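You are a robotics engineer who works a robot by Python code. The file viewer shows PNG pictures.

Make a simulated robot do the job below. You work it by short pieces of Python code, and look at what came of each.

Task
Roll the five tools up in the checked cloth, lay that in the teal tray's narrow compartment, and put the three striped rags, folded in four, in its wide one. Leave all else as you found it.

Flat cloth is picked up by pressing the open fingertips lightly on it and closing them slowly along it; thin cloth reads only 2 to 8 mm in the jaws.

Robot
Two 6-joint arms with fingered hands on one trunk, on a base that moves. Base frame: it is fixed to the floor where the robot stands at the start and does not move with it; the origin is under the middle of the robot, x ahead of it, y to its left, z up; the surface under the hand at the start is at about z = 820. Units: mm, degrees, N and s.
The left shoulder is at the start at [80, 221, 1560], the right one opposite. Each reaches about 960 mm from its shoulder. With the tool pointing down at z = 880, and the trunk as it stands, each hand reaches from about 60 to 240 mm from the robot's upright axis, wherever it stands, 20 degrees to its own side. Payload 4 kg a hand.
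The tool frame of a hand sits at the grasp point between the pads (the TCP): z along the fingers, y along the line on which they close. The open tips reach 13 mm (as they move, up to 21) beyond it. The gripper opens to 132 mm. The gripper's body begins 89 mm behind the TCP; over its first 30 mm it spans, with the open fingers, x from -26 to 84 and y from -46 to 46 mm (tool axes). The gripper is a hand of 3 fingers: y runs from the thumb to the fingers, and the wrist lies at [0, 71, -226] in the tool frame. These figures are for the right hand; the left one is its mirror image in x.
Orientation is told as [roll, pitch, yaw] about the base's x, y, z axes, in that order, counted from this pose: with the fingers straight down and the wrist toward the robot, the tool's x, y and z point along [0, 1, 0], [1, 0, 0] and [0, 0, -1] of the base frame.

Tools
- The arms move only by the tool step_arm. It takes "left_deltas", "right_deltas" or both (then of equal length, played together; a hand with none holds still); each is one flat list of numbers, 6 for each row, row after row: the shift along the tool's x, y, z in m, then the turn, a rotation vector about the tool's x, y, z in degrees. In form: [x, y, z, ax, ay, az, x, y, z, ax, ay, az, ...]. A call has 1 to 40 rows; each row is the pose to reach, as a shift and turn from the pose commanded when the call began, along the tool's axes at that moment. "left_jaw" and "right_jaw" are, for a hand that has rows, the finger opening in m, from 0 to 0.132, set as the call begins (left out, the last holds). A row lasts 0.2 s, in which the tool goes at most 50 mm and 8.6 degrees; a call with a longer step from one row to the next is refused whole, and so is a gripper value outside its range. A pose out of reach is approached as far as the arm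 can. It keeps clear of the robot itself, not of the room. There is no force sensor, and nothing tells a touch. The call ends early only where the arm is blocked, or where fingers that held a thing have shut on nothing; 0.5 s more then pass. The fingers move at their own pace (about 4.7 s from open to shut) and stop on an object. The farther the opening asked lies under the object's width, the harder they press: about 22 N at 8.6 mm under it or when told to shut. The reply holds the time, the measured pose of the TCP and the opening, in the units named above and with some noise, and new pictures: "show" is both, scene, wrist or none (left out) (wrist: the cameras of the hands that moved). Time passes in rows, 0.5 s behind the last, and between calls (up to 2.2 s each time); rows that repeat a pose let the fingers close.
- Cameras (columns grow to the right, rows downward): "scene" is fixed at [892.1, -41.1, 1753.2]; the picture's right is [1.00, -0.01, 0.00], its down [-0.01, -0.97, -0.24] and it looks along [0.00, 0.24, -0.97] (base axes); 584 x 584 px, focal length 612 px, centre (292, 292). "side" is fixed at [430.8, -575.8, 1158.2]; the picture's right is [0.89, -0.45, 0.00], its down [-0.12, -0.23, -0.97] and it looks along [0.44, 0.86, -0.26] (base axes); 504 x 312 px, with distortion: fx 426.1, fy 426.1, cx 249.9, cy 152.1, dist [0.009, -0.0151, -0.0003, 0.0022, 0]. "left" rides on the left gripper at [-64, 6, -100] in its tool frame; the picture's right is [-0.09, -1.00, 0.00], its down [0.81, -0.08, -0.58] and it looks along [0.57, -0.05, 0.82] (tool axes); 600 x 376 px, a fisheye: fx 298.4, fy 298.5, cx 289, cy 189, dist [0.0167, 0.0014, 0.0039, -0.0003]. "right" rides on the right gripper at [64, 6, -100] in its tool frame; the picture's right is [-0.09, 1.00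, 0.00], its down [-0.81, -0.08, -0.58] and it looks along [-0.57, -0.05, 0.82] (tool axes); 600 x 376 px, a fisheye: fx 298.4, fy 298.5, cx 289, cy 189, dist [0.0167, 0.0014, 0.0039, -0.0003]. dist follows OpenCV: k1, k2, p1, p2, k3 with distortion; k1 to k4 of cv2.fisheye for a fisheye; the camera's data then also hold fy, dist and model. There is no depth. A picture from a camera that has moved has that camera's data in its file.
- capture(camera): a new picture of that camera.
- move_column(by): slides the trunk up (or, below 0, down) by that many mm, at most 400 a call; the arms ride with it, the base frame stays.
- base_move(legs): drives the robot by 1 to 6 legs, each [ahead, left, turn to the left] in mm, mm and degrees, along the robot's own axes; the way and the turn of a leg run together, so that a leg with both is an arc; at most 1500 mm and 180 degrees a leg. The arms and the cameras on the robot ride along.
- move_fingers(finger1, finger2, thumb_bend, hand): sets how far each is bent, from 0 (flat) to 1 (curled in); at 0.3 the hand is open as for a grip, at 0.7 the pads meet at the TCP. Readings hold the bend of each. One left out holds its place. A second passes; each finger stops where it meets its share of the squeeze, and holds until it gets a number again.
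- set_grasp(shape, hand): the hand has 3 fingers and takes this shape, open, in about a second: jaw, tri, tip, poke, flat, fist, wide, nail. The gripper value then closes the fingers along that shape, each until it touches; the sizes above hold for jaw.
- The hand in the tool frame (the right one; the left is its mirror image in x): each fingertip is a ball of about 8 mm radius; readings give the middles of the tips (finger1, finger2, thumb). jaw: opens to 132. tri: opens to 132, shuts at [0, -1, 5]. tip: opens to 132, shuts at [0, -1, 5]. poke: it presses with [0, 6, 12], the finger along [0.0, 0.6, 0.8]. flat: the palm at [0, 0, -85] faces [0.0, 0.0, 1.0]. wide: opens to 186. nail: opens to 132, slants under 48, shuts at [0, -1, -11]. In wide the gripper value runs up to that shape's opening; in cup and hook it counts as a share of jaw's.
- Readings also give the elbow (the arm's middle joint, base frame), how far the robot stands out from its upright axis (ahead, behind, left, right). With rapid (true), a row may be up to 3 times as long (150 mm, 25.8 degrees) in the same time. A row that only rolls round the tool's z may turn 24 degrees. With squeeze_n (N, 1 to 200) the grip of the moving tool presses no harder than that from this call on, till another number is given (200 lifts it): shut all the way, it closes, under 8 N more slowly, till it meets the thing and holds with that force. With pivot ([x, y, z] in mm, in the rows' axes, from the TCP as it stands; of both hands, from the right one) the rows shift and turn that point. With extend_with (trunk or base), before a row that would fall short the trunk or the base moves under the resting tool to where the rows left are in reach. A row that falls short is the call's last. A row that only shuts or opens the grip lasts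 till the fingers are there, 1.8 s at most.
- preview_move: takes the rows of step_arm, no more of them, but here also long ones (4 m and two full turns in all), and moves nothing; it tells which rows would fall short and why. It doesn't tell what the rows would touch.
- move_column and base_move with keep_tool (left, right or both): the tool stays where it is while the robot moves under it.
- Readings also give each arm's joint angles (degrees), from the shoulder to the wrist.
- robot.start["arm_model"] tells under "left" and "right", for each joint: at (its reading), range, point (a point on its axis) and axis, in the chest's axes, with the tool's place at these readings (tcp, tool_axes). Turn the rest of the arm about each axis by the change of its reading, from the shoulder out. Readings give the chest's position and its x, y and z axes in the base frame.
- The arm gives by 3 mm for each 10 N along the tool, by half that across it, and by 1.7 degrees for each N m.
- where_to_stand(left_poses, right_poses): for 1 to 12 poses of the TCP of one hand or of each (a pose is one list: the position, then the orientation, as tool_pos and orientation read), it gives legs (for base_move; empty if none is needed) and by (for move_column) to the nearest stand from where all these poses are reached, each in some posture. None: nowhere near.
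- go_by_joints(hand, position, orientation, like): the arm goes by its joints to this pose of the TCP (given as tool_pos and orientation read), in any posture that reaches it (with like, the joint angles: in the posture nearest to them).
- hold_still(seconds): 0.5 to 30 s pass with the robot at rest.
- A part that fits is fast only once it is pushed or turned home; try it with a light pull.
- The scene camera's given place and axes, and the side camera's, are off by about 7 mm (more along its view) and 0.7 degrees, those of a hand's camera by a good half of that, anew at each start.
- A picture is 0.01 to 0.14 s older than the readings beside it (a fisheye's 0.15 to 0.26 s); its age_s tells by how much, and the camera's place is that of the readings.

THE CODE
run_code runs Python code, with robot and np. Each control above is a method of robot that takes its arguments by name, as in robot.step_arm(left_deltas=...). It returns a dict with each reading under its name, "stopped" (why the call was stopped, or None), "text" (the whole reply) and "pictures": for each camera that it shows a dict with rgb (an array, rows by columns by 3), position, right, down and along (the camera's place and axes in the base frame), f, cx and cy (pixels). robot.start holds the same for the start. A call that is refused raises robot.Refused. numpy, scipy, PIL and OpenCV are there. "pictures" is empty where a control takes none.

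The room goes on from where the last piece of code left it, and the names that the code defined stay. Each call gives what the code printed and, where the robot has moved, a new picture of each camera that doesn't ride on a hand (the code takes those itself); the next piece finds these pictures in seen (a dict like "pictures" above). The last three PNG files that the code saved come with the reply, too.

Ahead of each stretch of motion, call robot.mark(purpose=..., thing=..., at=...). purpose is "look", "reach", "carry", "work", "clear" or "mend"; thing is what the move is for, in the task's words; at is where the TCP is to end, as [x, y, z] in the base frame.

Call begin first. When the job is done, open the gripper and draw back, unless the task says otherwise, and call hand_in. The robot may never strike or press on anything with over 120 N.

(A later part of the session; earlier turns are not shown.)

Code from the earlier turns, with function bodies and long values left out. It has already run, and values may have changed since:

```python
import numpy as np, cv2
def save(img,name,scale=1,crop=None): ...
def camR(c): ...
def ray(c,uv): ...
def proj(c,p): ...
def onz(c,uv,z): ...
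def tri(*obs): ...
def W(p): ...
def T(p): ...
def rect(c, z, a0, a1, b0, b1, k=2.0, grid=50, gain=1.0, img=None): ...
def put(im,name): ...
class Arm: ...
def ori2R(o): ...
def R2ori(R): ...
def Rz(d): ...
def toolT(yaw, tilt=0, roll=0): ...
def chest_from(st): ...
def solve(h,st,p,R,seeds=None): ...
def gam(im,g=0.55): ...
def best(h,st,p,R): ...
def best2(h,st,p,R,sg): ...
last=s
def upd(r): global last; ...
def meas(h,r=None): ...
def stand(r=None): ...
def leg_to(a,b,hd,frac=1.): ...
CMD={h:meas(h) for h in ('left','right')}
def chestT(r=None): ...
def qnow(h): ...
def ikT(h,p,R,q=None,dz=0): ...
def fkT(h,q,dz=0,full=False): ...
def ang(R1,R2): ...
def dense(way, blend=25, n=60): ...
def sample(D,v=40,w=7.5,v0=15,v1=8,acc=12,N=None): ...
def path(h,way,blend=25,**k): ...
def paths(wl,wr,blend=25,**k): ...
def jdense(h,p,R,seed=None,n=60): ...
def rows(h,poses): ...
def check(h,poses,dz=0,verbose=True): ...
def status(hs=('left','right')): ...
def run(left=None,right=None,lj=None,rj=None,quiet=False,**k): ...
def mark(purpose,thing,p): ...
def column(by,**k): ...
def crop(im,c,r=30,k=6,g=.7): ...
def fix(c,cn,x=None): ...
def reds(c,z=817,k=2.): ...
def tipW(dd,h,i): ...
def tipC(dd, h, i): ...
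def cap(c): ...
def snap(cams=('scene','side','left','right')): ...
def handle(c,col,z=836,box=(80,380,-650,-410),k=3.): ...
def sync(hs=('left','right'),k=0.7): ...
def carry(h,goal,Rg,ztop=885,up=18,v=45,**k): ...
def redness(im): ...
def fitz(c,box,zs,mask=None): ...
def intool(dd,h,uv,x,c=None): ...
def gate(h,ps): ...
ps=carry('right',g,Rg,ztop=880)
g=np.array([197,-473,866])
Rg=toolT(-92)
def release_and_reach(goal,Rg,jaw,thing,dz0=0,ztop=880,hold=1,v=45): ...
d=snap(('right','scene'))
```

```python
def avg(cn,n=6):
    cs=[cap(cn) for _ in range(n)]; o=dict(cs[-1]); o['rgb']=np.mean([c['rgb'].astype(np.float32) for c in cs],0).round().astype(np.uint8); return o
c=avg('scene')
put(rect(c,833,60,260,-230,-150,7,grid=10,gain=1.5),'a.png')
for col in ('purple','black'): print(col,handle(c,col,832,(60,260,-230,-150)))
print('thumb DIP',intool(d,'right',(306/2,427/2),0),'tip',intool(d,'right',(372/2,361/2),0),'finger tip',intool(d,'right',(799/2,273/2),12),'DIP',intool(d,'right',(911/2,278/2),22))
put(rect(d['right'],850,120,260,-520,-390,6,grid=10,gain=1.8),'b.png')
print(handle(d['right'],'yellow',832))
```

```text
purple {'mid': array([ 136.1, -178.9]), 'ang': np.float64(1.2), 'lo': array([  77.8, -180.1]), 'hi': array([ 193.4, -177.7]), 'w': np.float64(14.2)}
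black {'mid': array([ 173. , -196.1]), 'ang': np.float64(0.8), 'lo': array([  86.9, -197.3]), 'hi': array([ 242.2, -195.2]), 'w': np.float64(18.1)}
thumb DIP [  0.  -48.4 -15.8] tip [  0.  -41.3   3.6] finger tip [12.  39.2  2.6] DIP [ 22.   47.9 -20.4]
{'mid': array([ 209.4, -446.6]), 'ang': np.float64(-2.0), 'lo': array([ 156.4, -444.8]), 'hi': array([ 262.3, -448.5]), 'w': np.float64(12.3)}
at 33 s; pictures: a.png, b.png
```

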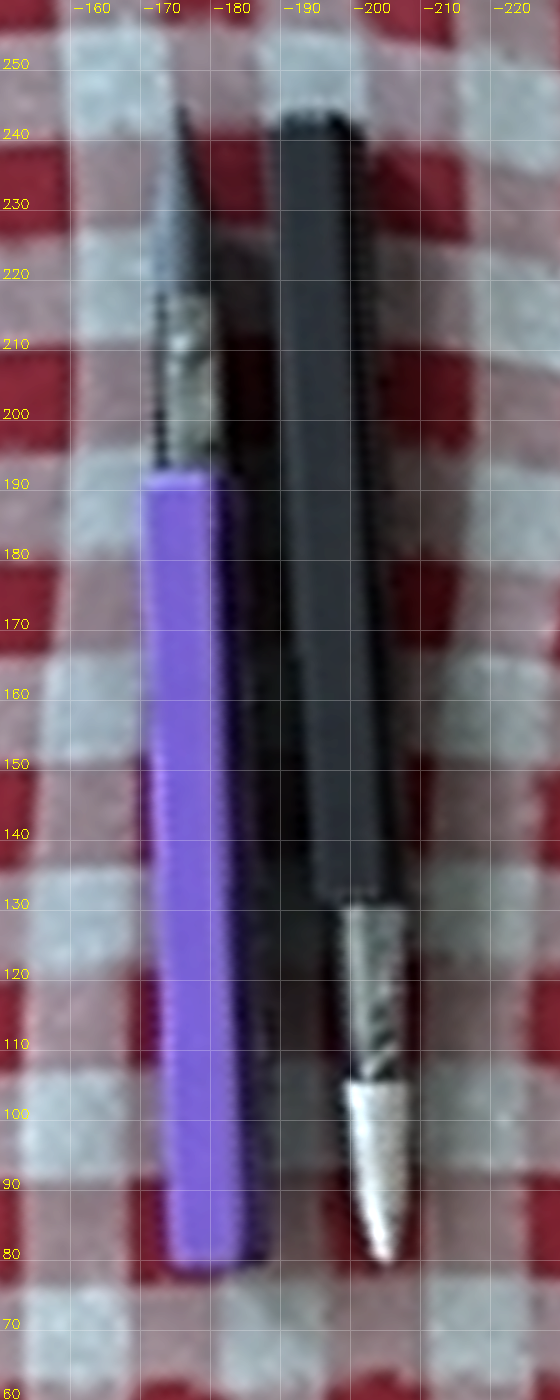

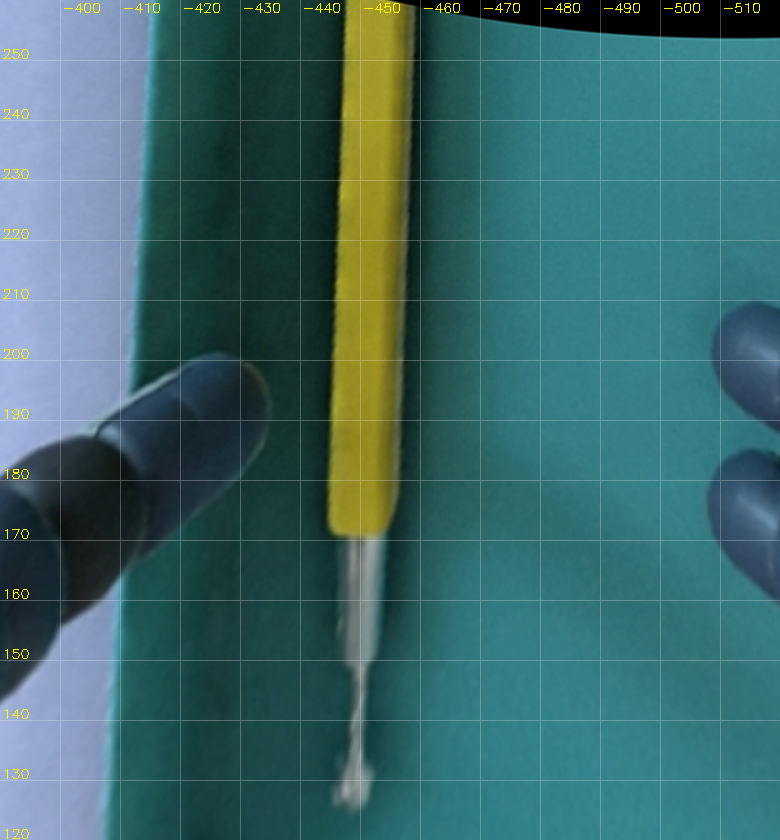

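```python
sync(('right',))
g=np.array([198,-473.3,838.6]); Rg=toolT(-92)
mark('reach','yellow tool',g)
ps=path('right',[(g,Rg)],v=15,v0=8,v1=4,acc=5); gate('right',ps); run(right=ps)
ps=[(g+np.array([0.6,16,-0.8])*t,Rg) for t in np.linspace(0,1,11)[1:]]
run(right=ps,rj=0,squeeze_n=8)
d=snap(('right',)); save(gam(d['right']['rgb'],.7),'a.png',2)
```

```text
right rows 4 min margin 5 err 0.0 q end [  29.   22.   65.   35. -107.   63.] elbow min 65 j6 -110..-107
right pos [ 198.2 -472.7  838.6] err [0.2 0.6 0. ] ang err 0.3 w 65.3 tips [[12.1, 41.2, 5.1], [-11.3, 40.6, 4.8], [-0.3, -42.2, 3.7]] q [  29.   21.   66.   35. -107.   63.]
t 35.3 stopped None chest z 1455.3
wall 2
right pos [ 198.4 -456.4  839.2] err [-0.2  0.9  1.4] ang err 0.3 w 7.4 tips [[12.3, 12.3, 5.8], [-11.6, 13.1, 6.0], [0.7, -13.8, 4.1]] q [  27.   20.   68.   36. -107.   65.]
t 37.9 stopped None chest z 1455.3
wall 4
at 38 s; pictures: scene, side, a.png
```

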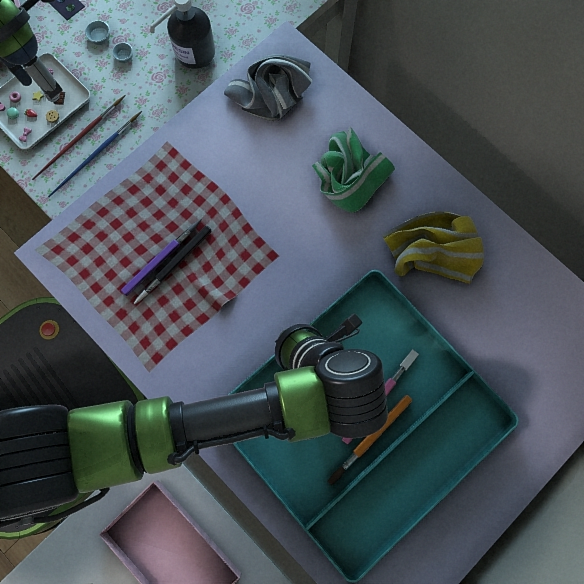

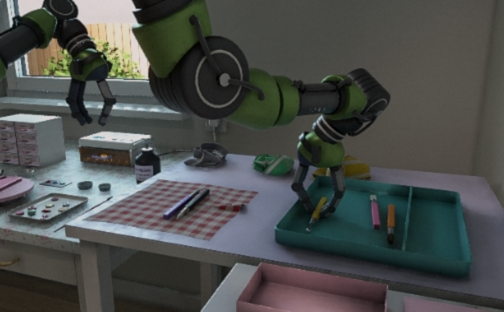

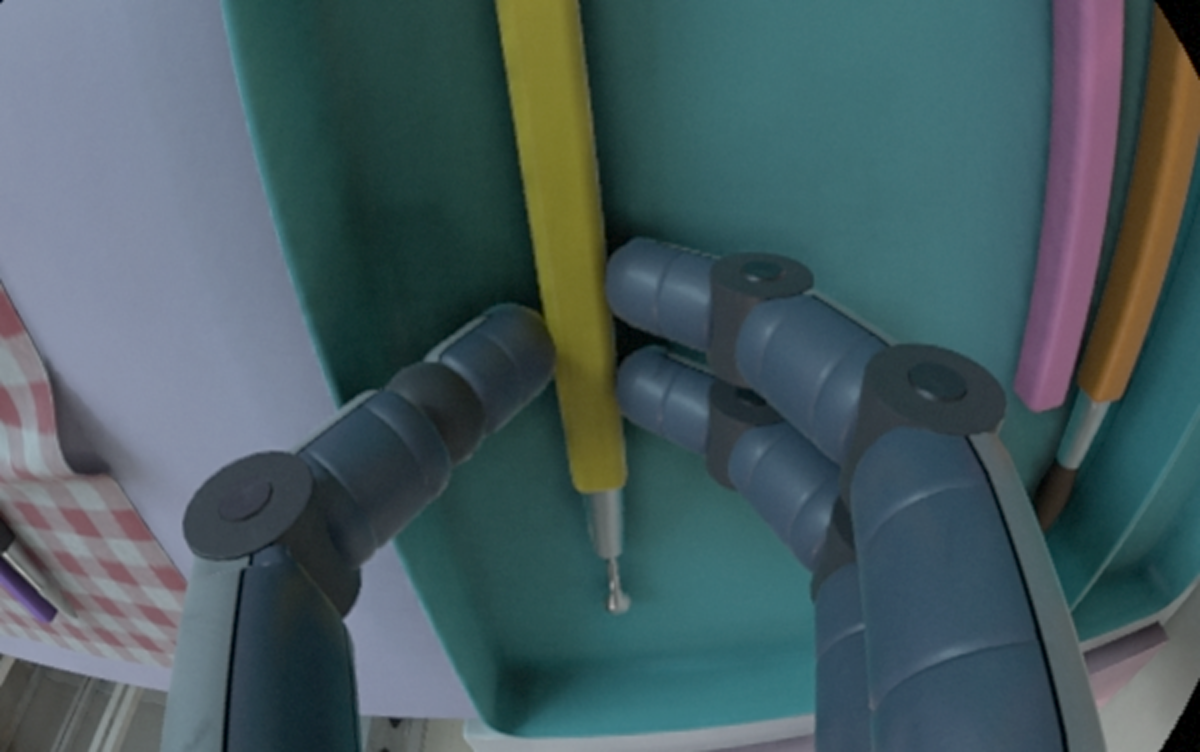

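```python
g=np.array([174,-210.8,848.3]); Rg=toolT(-86.5)
ps=carry('right',g,Rg,ztop=882); gate('right',ps)
mark('carry','yellow tool',g)
run(right=ps)
d=snap(('right',)); save(gam(d['right']['rgb'],.7),'a.png',2)
put(np.hstack([rect(d['right'],z,60,230,-250,-150,5,grid=10,gain=1.8) for z in (832,843)]),'b.png')
```

```text
right rows 11 min margin 3 err 0.0 q end [ -2.   5.  90.  40. -98.  88.] elbow min 69 j6 -112..-98
right pos [ 174.  -209.8  848.4] err [-0.   1.   0.1] ang err 0.2 w 8.6 tips [[11.6, 11.9, 5.0], [-11.8, 12.2, 5.3], [-0.3, -12.3, 3.2]] q [ -2.   4.  90.  40. -98.  88.]
t 41.3 stopped None chest z 1455.3
wall 5
at 41 s; pictures: scene, side, a.png, b.png
```

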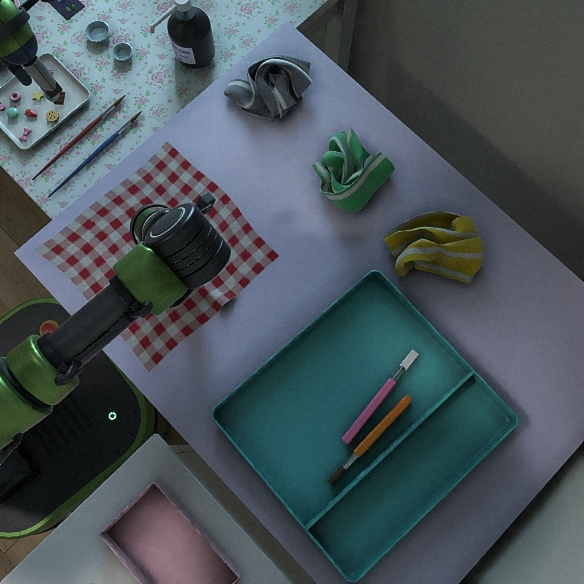

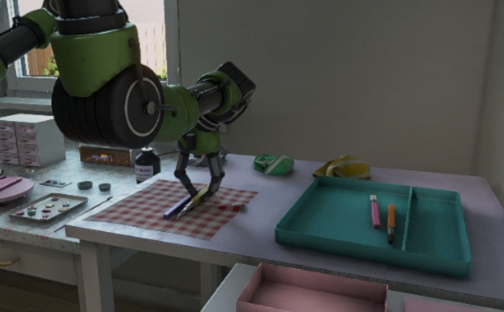

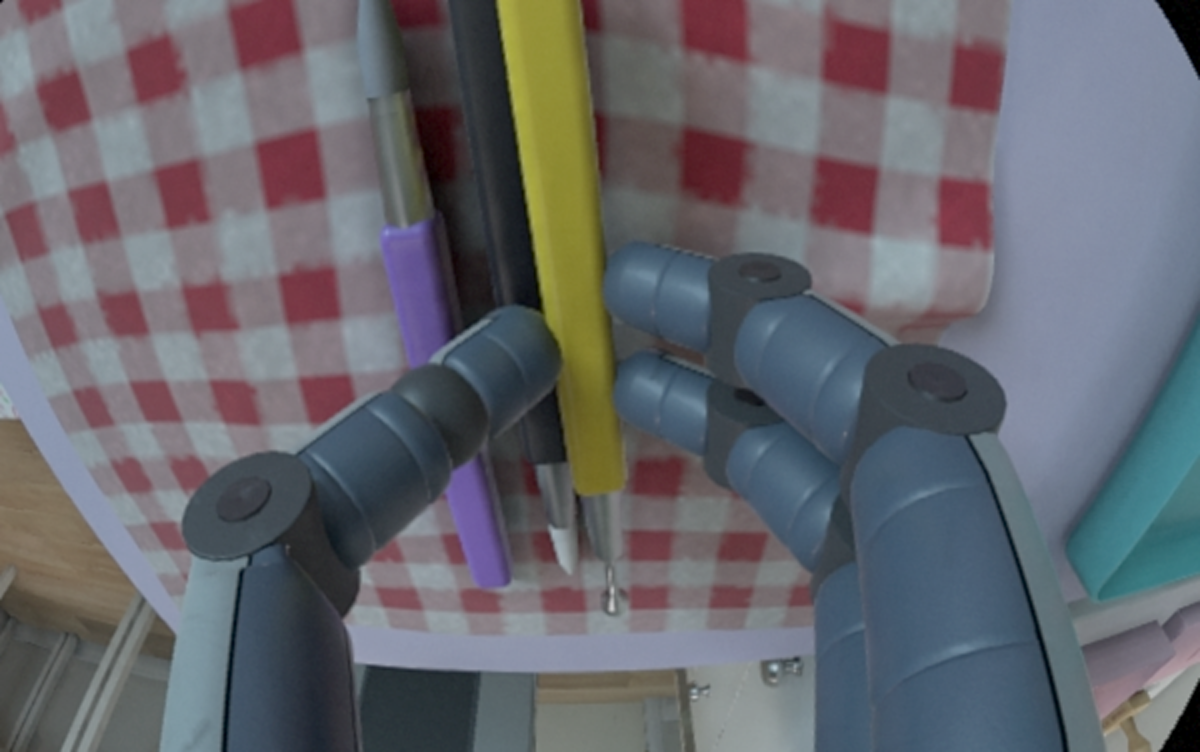

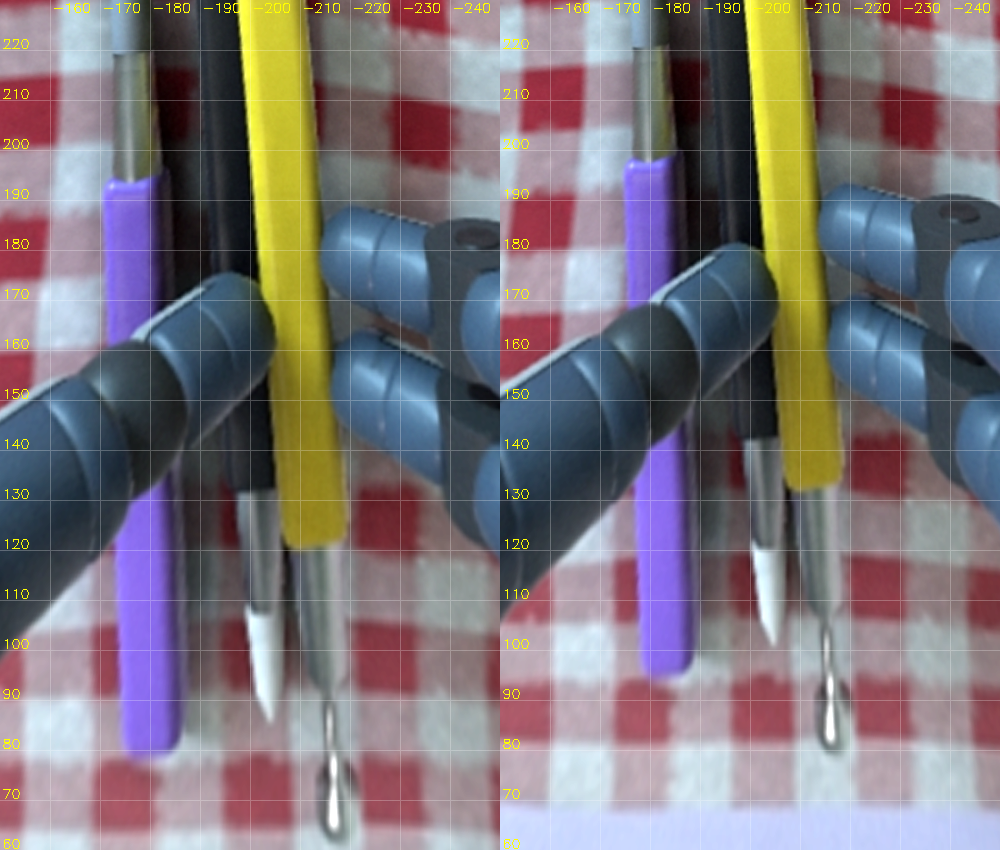

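```python
run(right=[(CMD['right'][0]+[0,-1.8,0.3],Rg)],quiet=True)
g=np.array([247,-527.2,858]); Rg=toolT(-86.5)
release_and_reach(g,Rg,84,'pink tool',ztop=884)
d=snap(('right',)); c=avg('scene',3)
put(rect(c,830,0,330,-330,0,3,gain=1.3),'a.png')
put(rect(d['right'],833,160,320,-640,-500,6,grid=10,gain=1.8),'b.png')
p,R=meas('right'); print([p+R@np.array(t) for t in last['right_fingertips']])
```

```text
right rows 13 min margin 2 err 0.0 q end [  30.   39.   40.   31. -104.   52.] elbow min 40 j6 -113..-98
right pos [ 247.6 -527.   858.2] err [0.6 0.2 0.2] ang err 0.2 w 84.5 tips [[12.4, 50.5, 6.0], [-12.8, 48.4, 5.9], [0.0, -50.9, 3.7]] q [  30.   38.   42.   32. -105.   53.]
t 46.7 stopped None chest z 1455.3
wall 7
[array([ 263.1, -576.6,  852. ]), array([ 237.8, -576.1,  852.2]), array([ 244.4, -476.2,  854.7])]
at 47 s; pictures: scene, side, a.png, b.png
```

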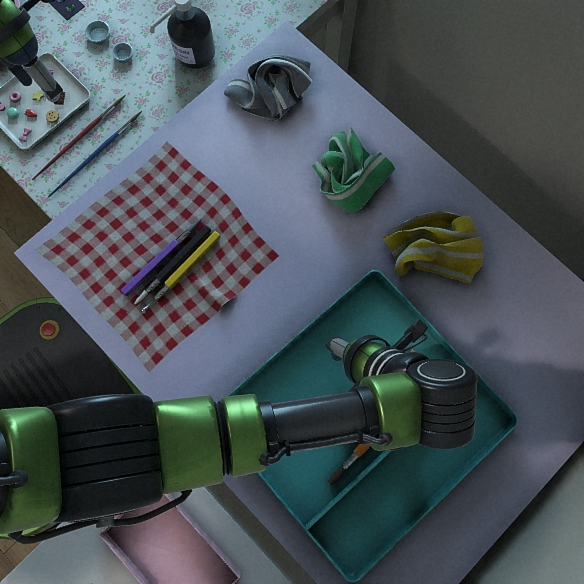

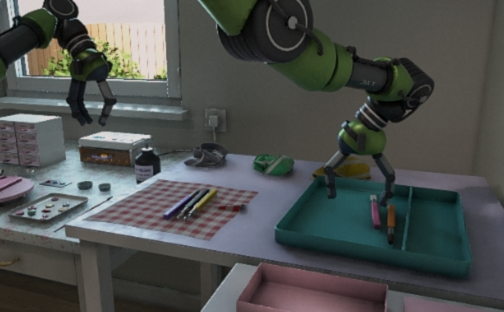

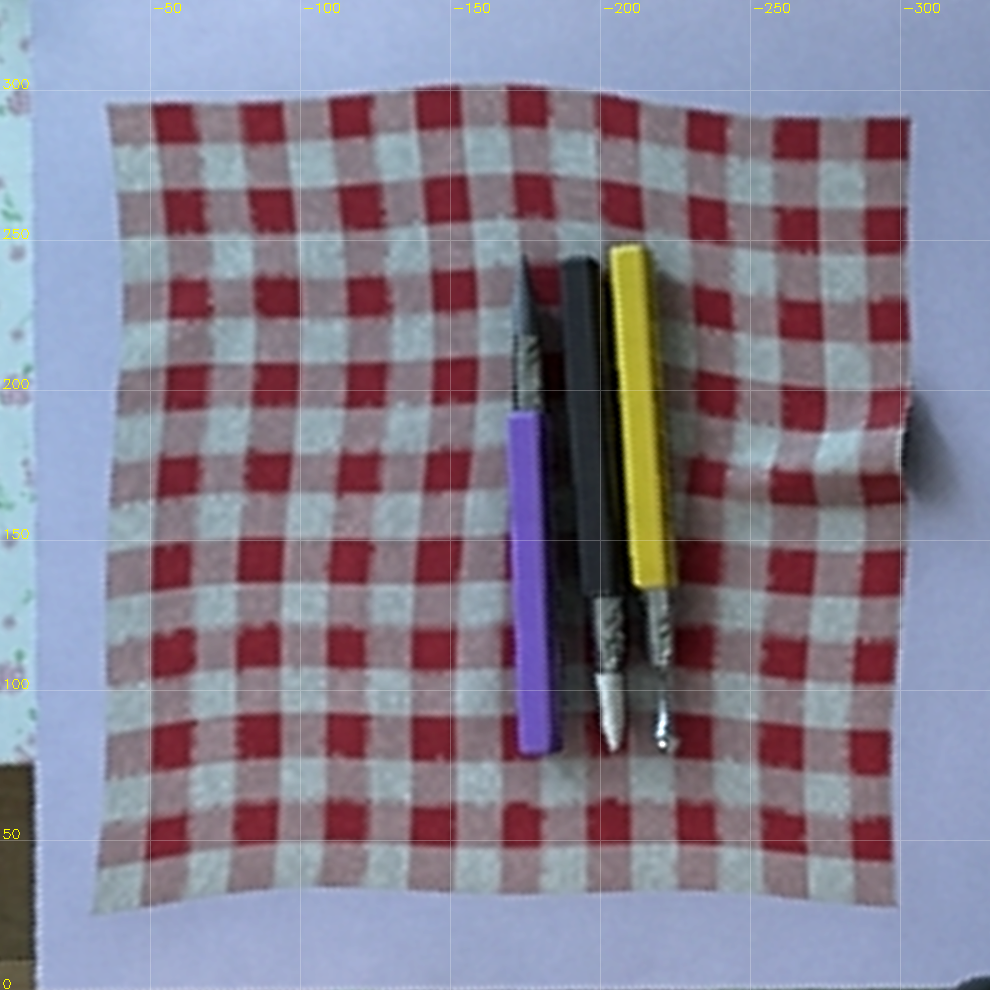

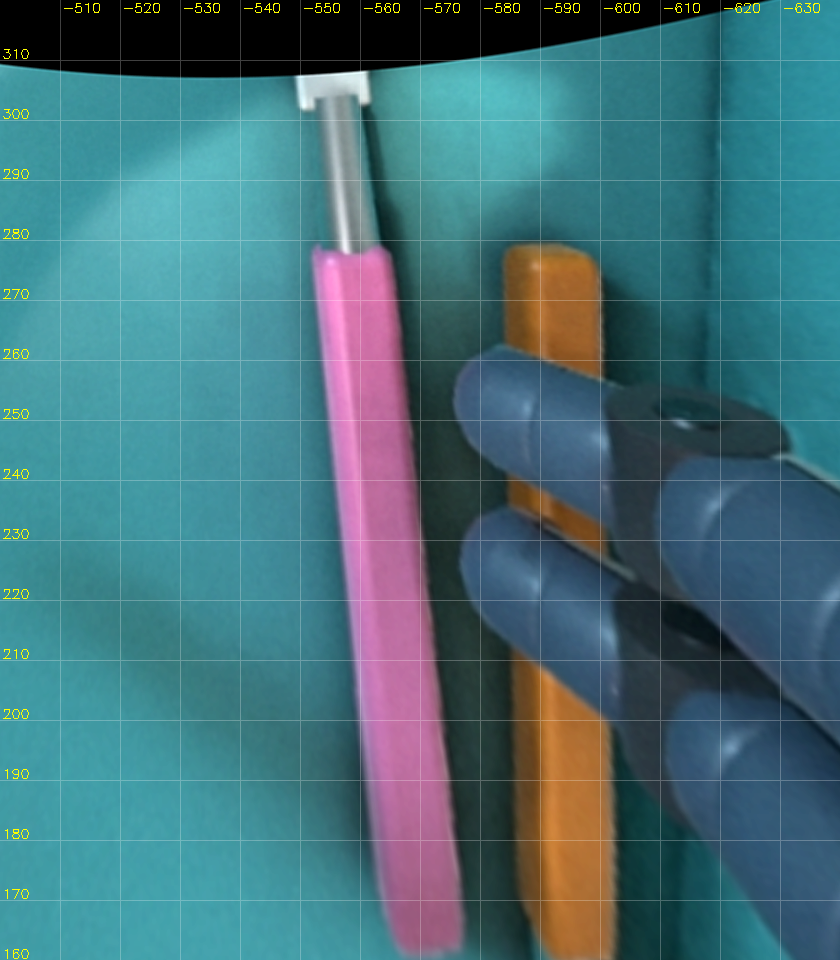

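```python
g=np.array([246,-528.8,839.3])
mark('reach','pink tool',g)
ps=path('right',[(g+[0,0,10],Rg),(g,Rg)],blend=4,v=10,v0=8,v1=3,acc=4); gate('right',ps); run(right=ps)
R2=toolT(-85)
ps=[(g+np.array([0,-16,-1.0])*t,toolT(-86.5+1.5*t)) for t in np.linspace(0,1,14)[1:]]
gate('right',ps)
run(right=ps,rj=0,squeeze_n=8)
d=snap(('right',)); save(gam(d['right']['rgb'],.7),'a.png',2)
put(rect(d['right'],833,140,320,-640,-500,5,grid=10,gain=1.8),'b.png')
```

```text
right rows 4 min margin 12 err 0.0 q end [  30.   41.   33.   31. -100.   50.] elbow min 33 j6 -103..-100
right pos [ 246.3 -528.   839.6] err [0.3 0.8 0.3] ang err 0.1 w 84.5 tips [[12.4, 50.5, 6.0], [-12.8, 48.4, 5.9], [0.0, -50.9, 3.7]] q [  30.   39.   36.   31. -101.   50.]
t 47.9 stopped None chest z 1455.3
wall 1
right rows 13 min margin 15 err 0.0 q end [ 31.  46.  22.  29. -97.  45.] elbow min 22 j6 -100..-97
right pos [ 247.  -544.5  839.4] err [1.  0.3 1.1] ang err 0.2 w 6.2 tips [[12.6, 12.3, 5.9], [-11.1, 14.0, 5.8], [-0.5, -13.4, 5.8]] q [ 31.  44.  26.  29. -99.  46.]
t 51.0 stopped None chest z 1455.3
wall 6
at 51 s; pictures: scene, side, a.png, b.png
```

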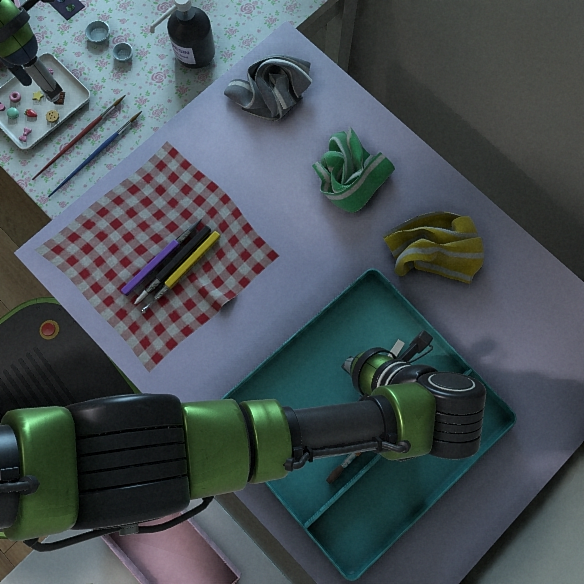

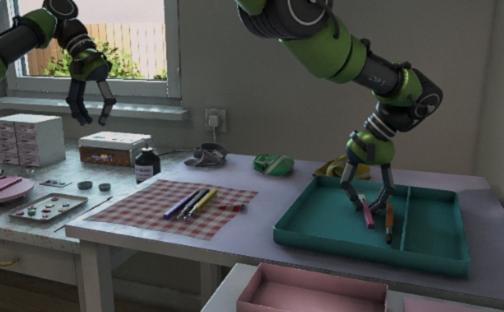

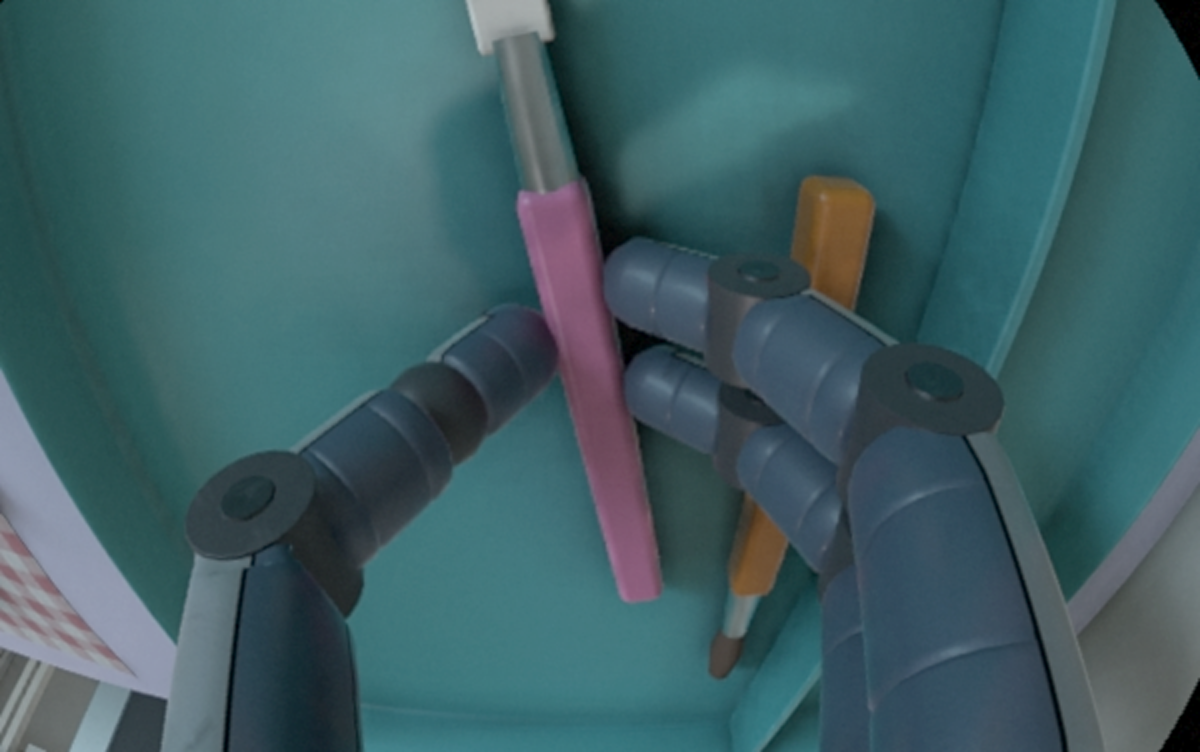

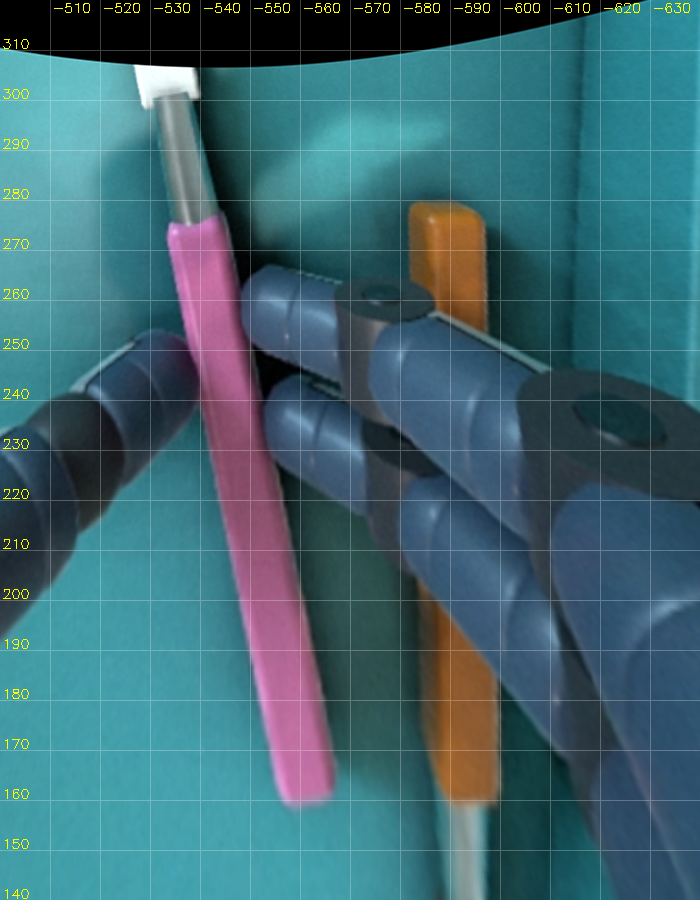

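```python
g=np.array([163,-187.5,853]); Rg=toolT(-90)
ps=carry('right',g,Rg,ztop=884); gate('right',ps)
mark('carry','pink tool',g)
run(right=ps)
d=snap(('right',)); save(gam(d['right']['rgb'],.7),'a.png',2)
put(np.hstack([rect(d['right'],z,60,230,-240,-140,5,grid=10,gain=1.8) for z in (832,847)]),'b.png')
```

```text
right rows 13 min margin 2 err 0.0 q end [ -5.   2.  93.  40. -94.  94.] elbow min 31 j6 -113..-94
right pos [ 163.2 -186.3  852.9] err [ 0.2  1.2 -0.1] ang err 0.2 w 8.6 tips [[12.0, 11.6, 5.2], [-11.8, 13.9, 4.8], [-0.6, -12.1, 3.8]] q [ -5.   2.  94.  40. -94.  94.]
t 54.8 stopped None chest z 1455.3
wall 5
at 55 s; pictures: scene, side, a.png, b.png
```

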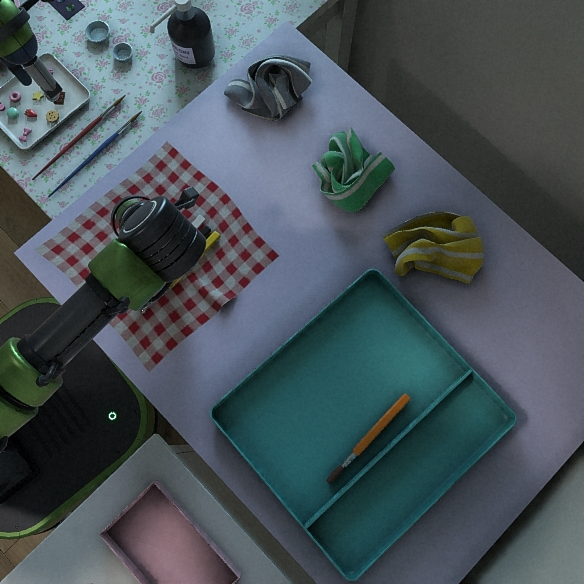

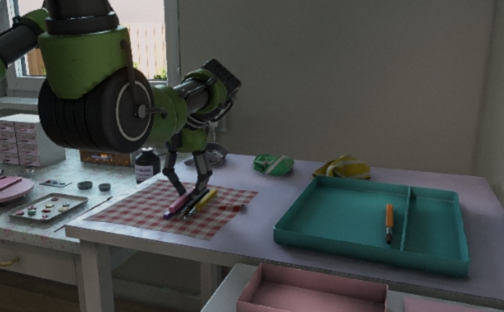

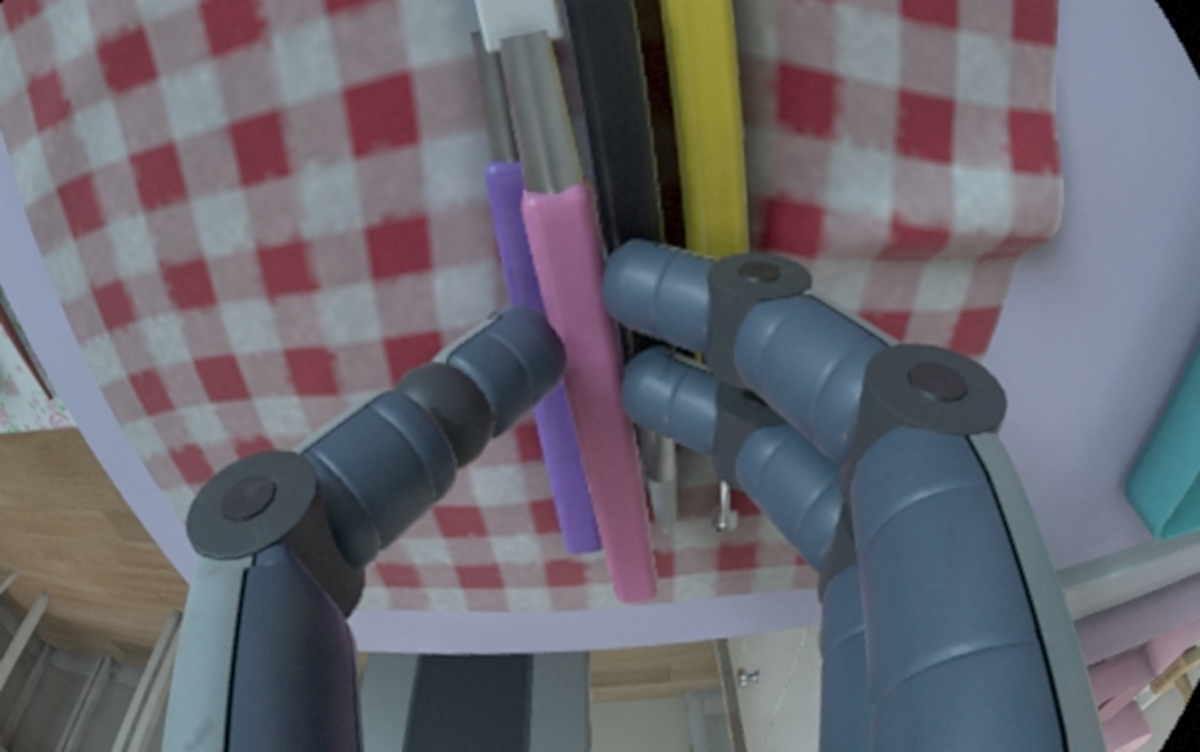

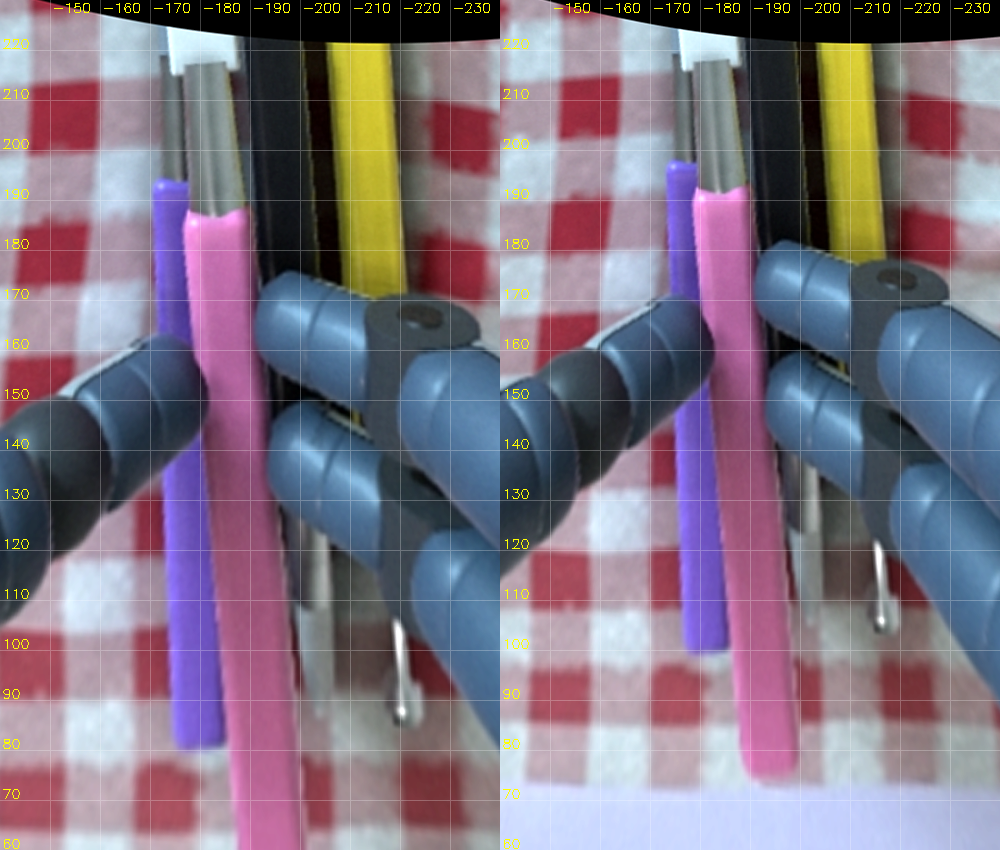

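```python
run(right=[(np.array([163.5,-187.7,850.4]),toolT(-91))])
g=np.array([209,-545.5,870]); Rg=toolT(-91)
release_and_reach(g,Rg,104,'orange tool',ztop=886)
d=snap(('right',)); c=avg('scene',3)
put(rect(c,835,0,330,-330,0,3,gain=1.3),'a.png')
put(np.hstack([rect(d['right'],z,140,280,-650,-550,6,grid=10,gain=1.8) for z in (833,849)]),'b.png')
p,R=meas('right'); print([p+R@np.array(t) for t in last['right_fingertips']])
save(gam(d['right']['rgb'],.7),'c.png',2)
```

```text
right pos [ 163.8 -186.8  850.3] err [ 0.3  0.9 -0.1] ang err 0.1 w 8.6 tips [[12.0, 11.6, 5.2], [-11.8, 13.9, 4.8], [-0.6, -12.1, 3.8]] q [ -5.   2.  94.  40. -94.  94.]
t 55.5 stopped None chest z 1455.3
wall 1
right rows 14 min margin 1 err 0.0 q end [  34.   32.   54.   33. -110.   57.] elbow min 54 j6 -114..-93
right pos [ 209.3 -544.6  869.8] err [ 0.3  0.9 -0.2] ang err 0.2 w 103.6 tips [[12.1, 59.9, 5.3], [-11.3, 60.1, 4.3], [-0.3, -60.8, 3.7]] q [  34.   31.   56.   33. -111.   57.]
t 60.9 stopped None chest z 1455.3
wall 15
[array([ 220.3, -604.8,  864.6]), array([ 196.9, -604.5,  865.6]), array([ 210.1, -483.9,  866. ])]
at 61 s; pictures: scene, side, a.png, b.png, c.png
```

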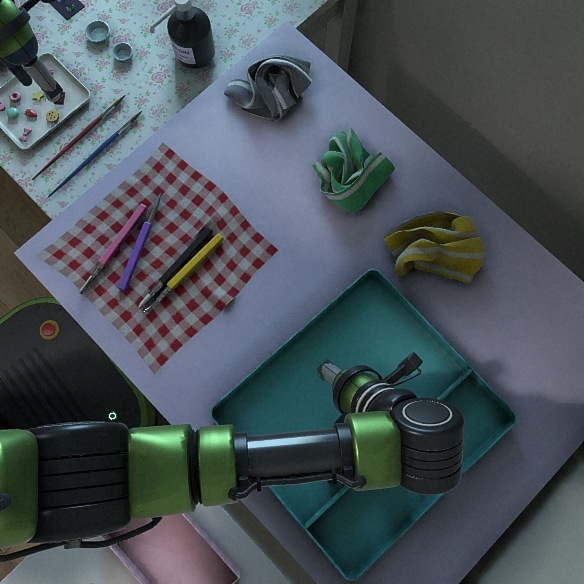

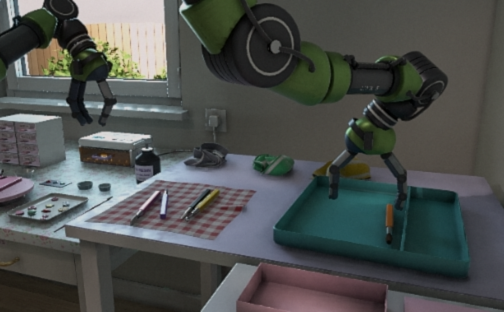

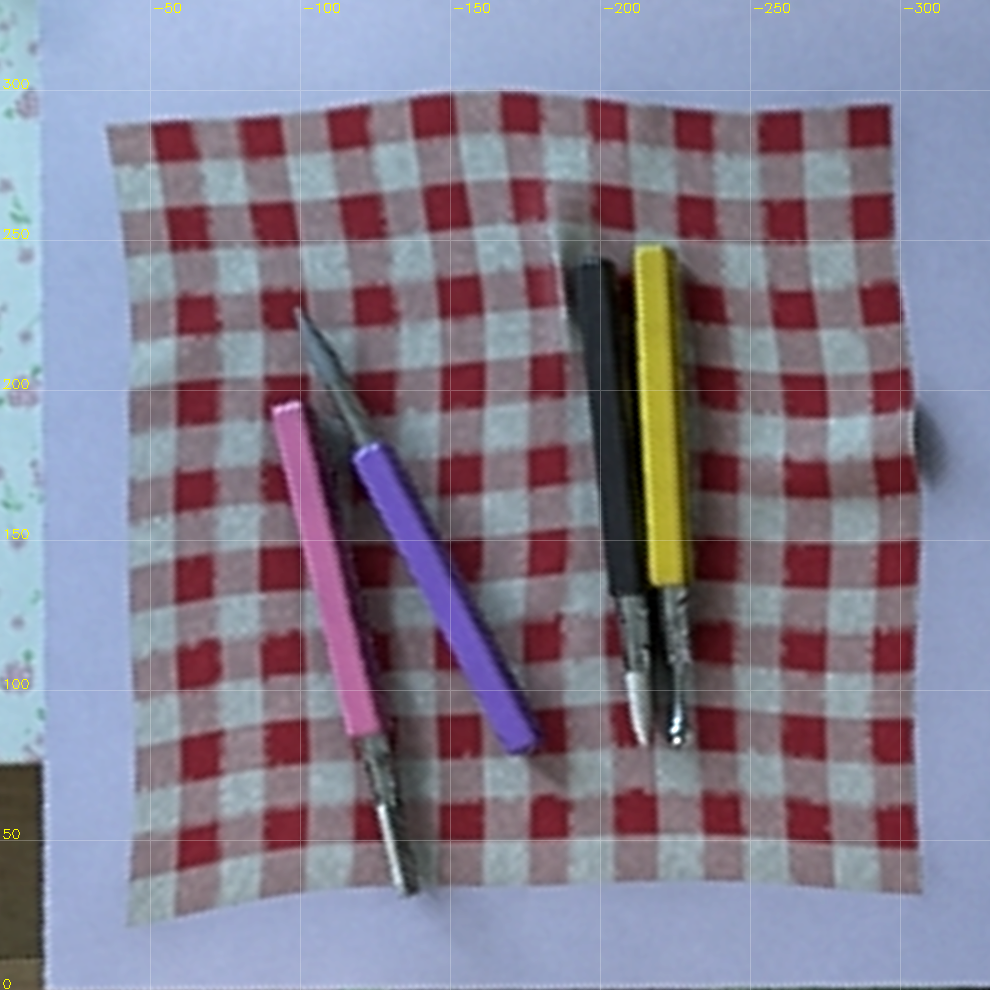

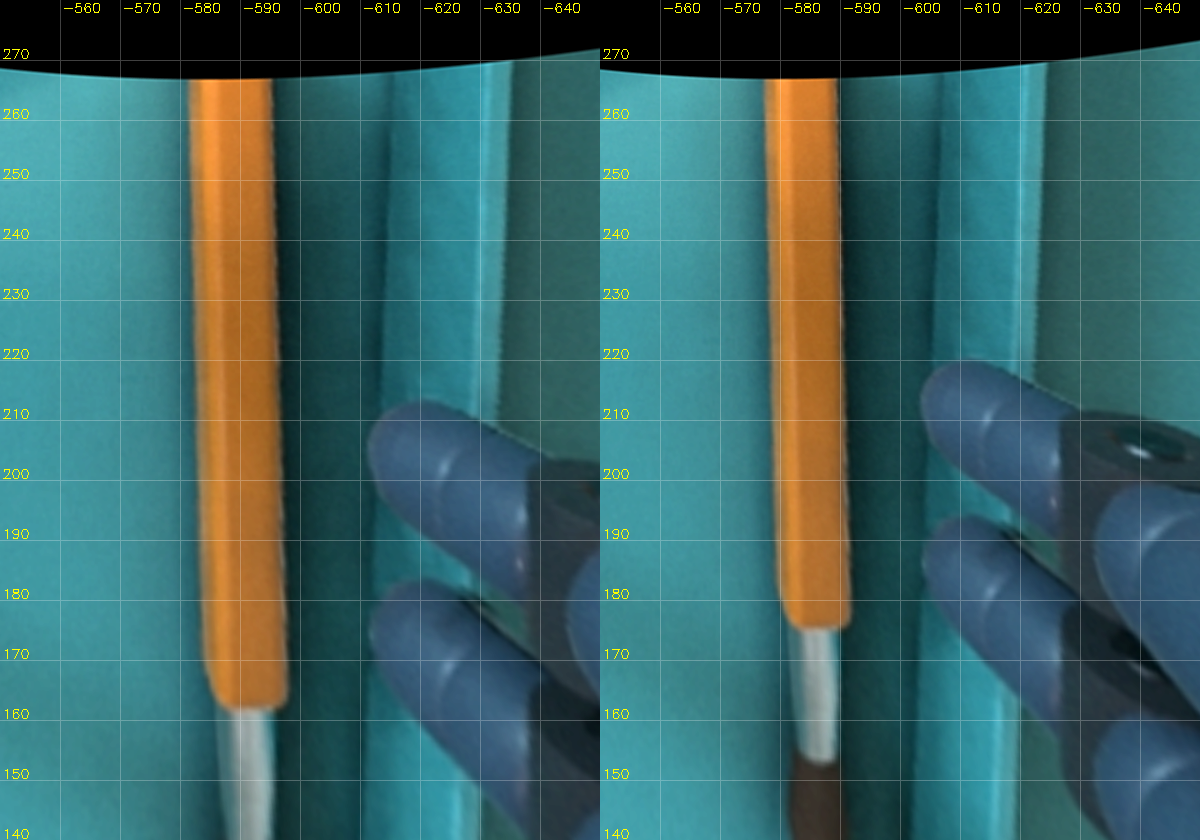

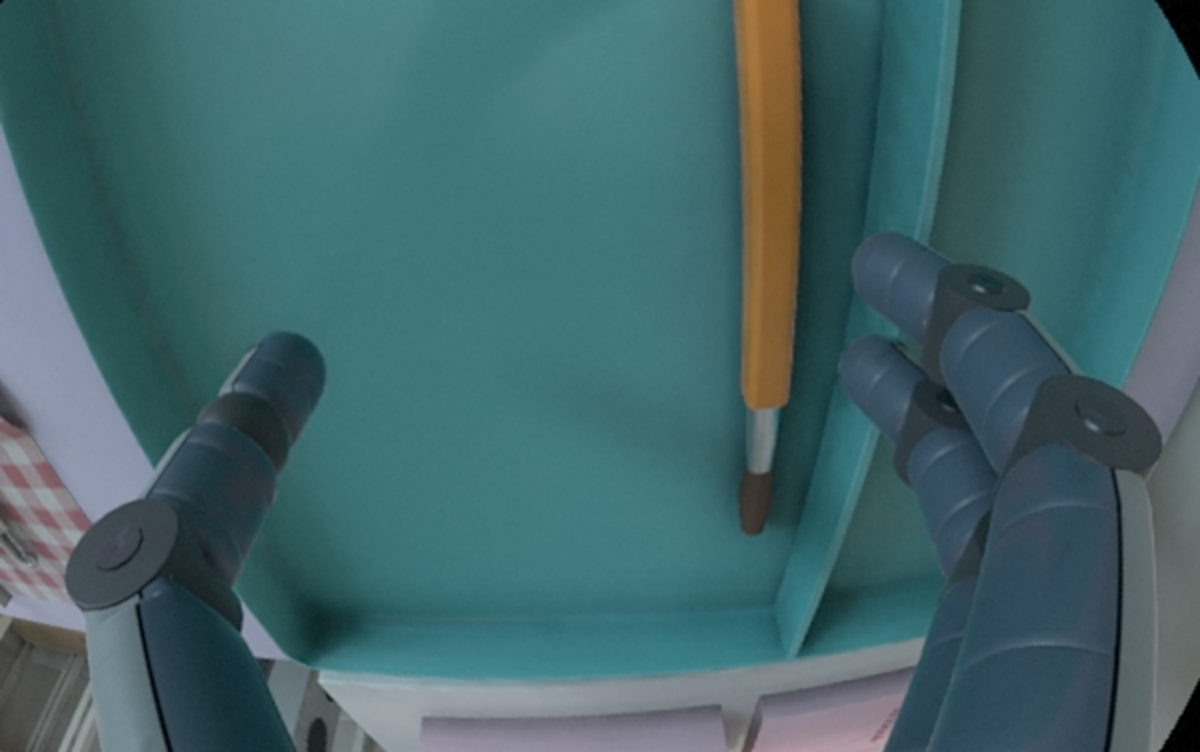

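```python
g=np.array([208,-547.4,839.9])
mark('reach','orange tool',g)
ps=path('right',[(g+[0,0,16],Rg),(g,Rg)],blend=6,v=12,v0=8,v1=3,acc=4); gate('right',ps); run(right=ps)
ps=[(g+np.array([0,-26,-0.3])*t,toolT(-91+1.5*t)) for t in np.linspace(0,1,17)[1:]]
gate('right',ps)
run(right=ps,rj=0,squeeze_n=8)
d=snap(('right',)); save(gam(d['right']['rgb'],.7),'a.png',2)
put(rect(d['right'],833,100,280,-640,-520,5,grid=10,gain=1.8),'b.png')
put(rect(avg('scene',4),833,20,280,-260,-70,4.5,grid=10,gain=1.4),'c.png')
```

```text
right rows 5 min margin 6 err 0.0 q end [  34.   33.   46.   31. -105.   53.] elbow min 46 j6 -109..-105
right pos [ 208.3 -546.2  840.1] err [0.3 1.2 0.2] ang err 0.2 w 103.6 tips [[12.1, 59.9, 5.3], [-11.3, 60.1, 4.3], [-0.3, -60.8, 3.7]] q [  34.   32.   48.   32. -106.   54.]
t 62.2 stopped None chest z 1455.3
wall 2
right rows 16 min margin 10 err 0.0 q end [  36.   39.   37.   30. -103.   48.] elbow min 37 j6 -105..-103
right pos [ 208.6 -573.   839.9] err [0.6 0.4 0.3] ang err 0.3 w 5.5 tips [[12.1, 12.1, 6.3], [-12.2, 13.1, 6.5], [0.1, -13.5, 5.3]] q [  36.   37.   40.   30. -104.   49.]
t 65.9 stopped None chest z 1455.3
wall 6
at 66 s; pictures: scene, side, a.png, b.png, c.png
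```

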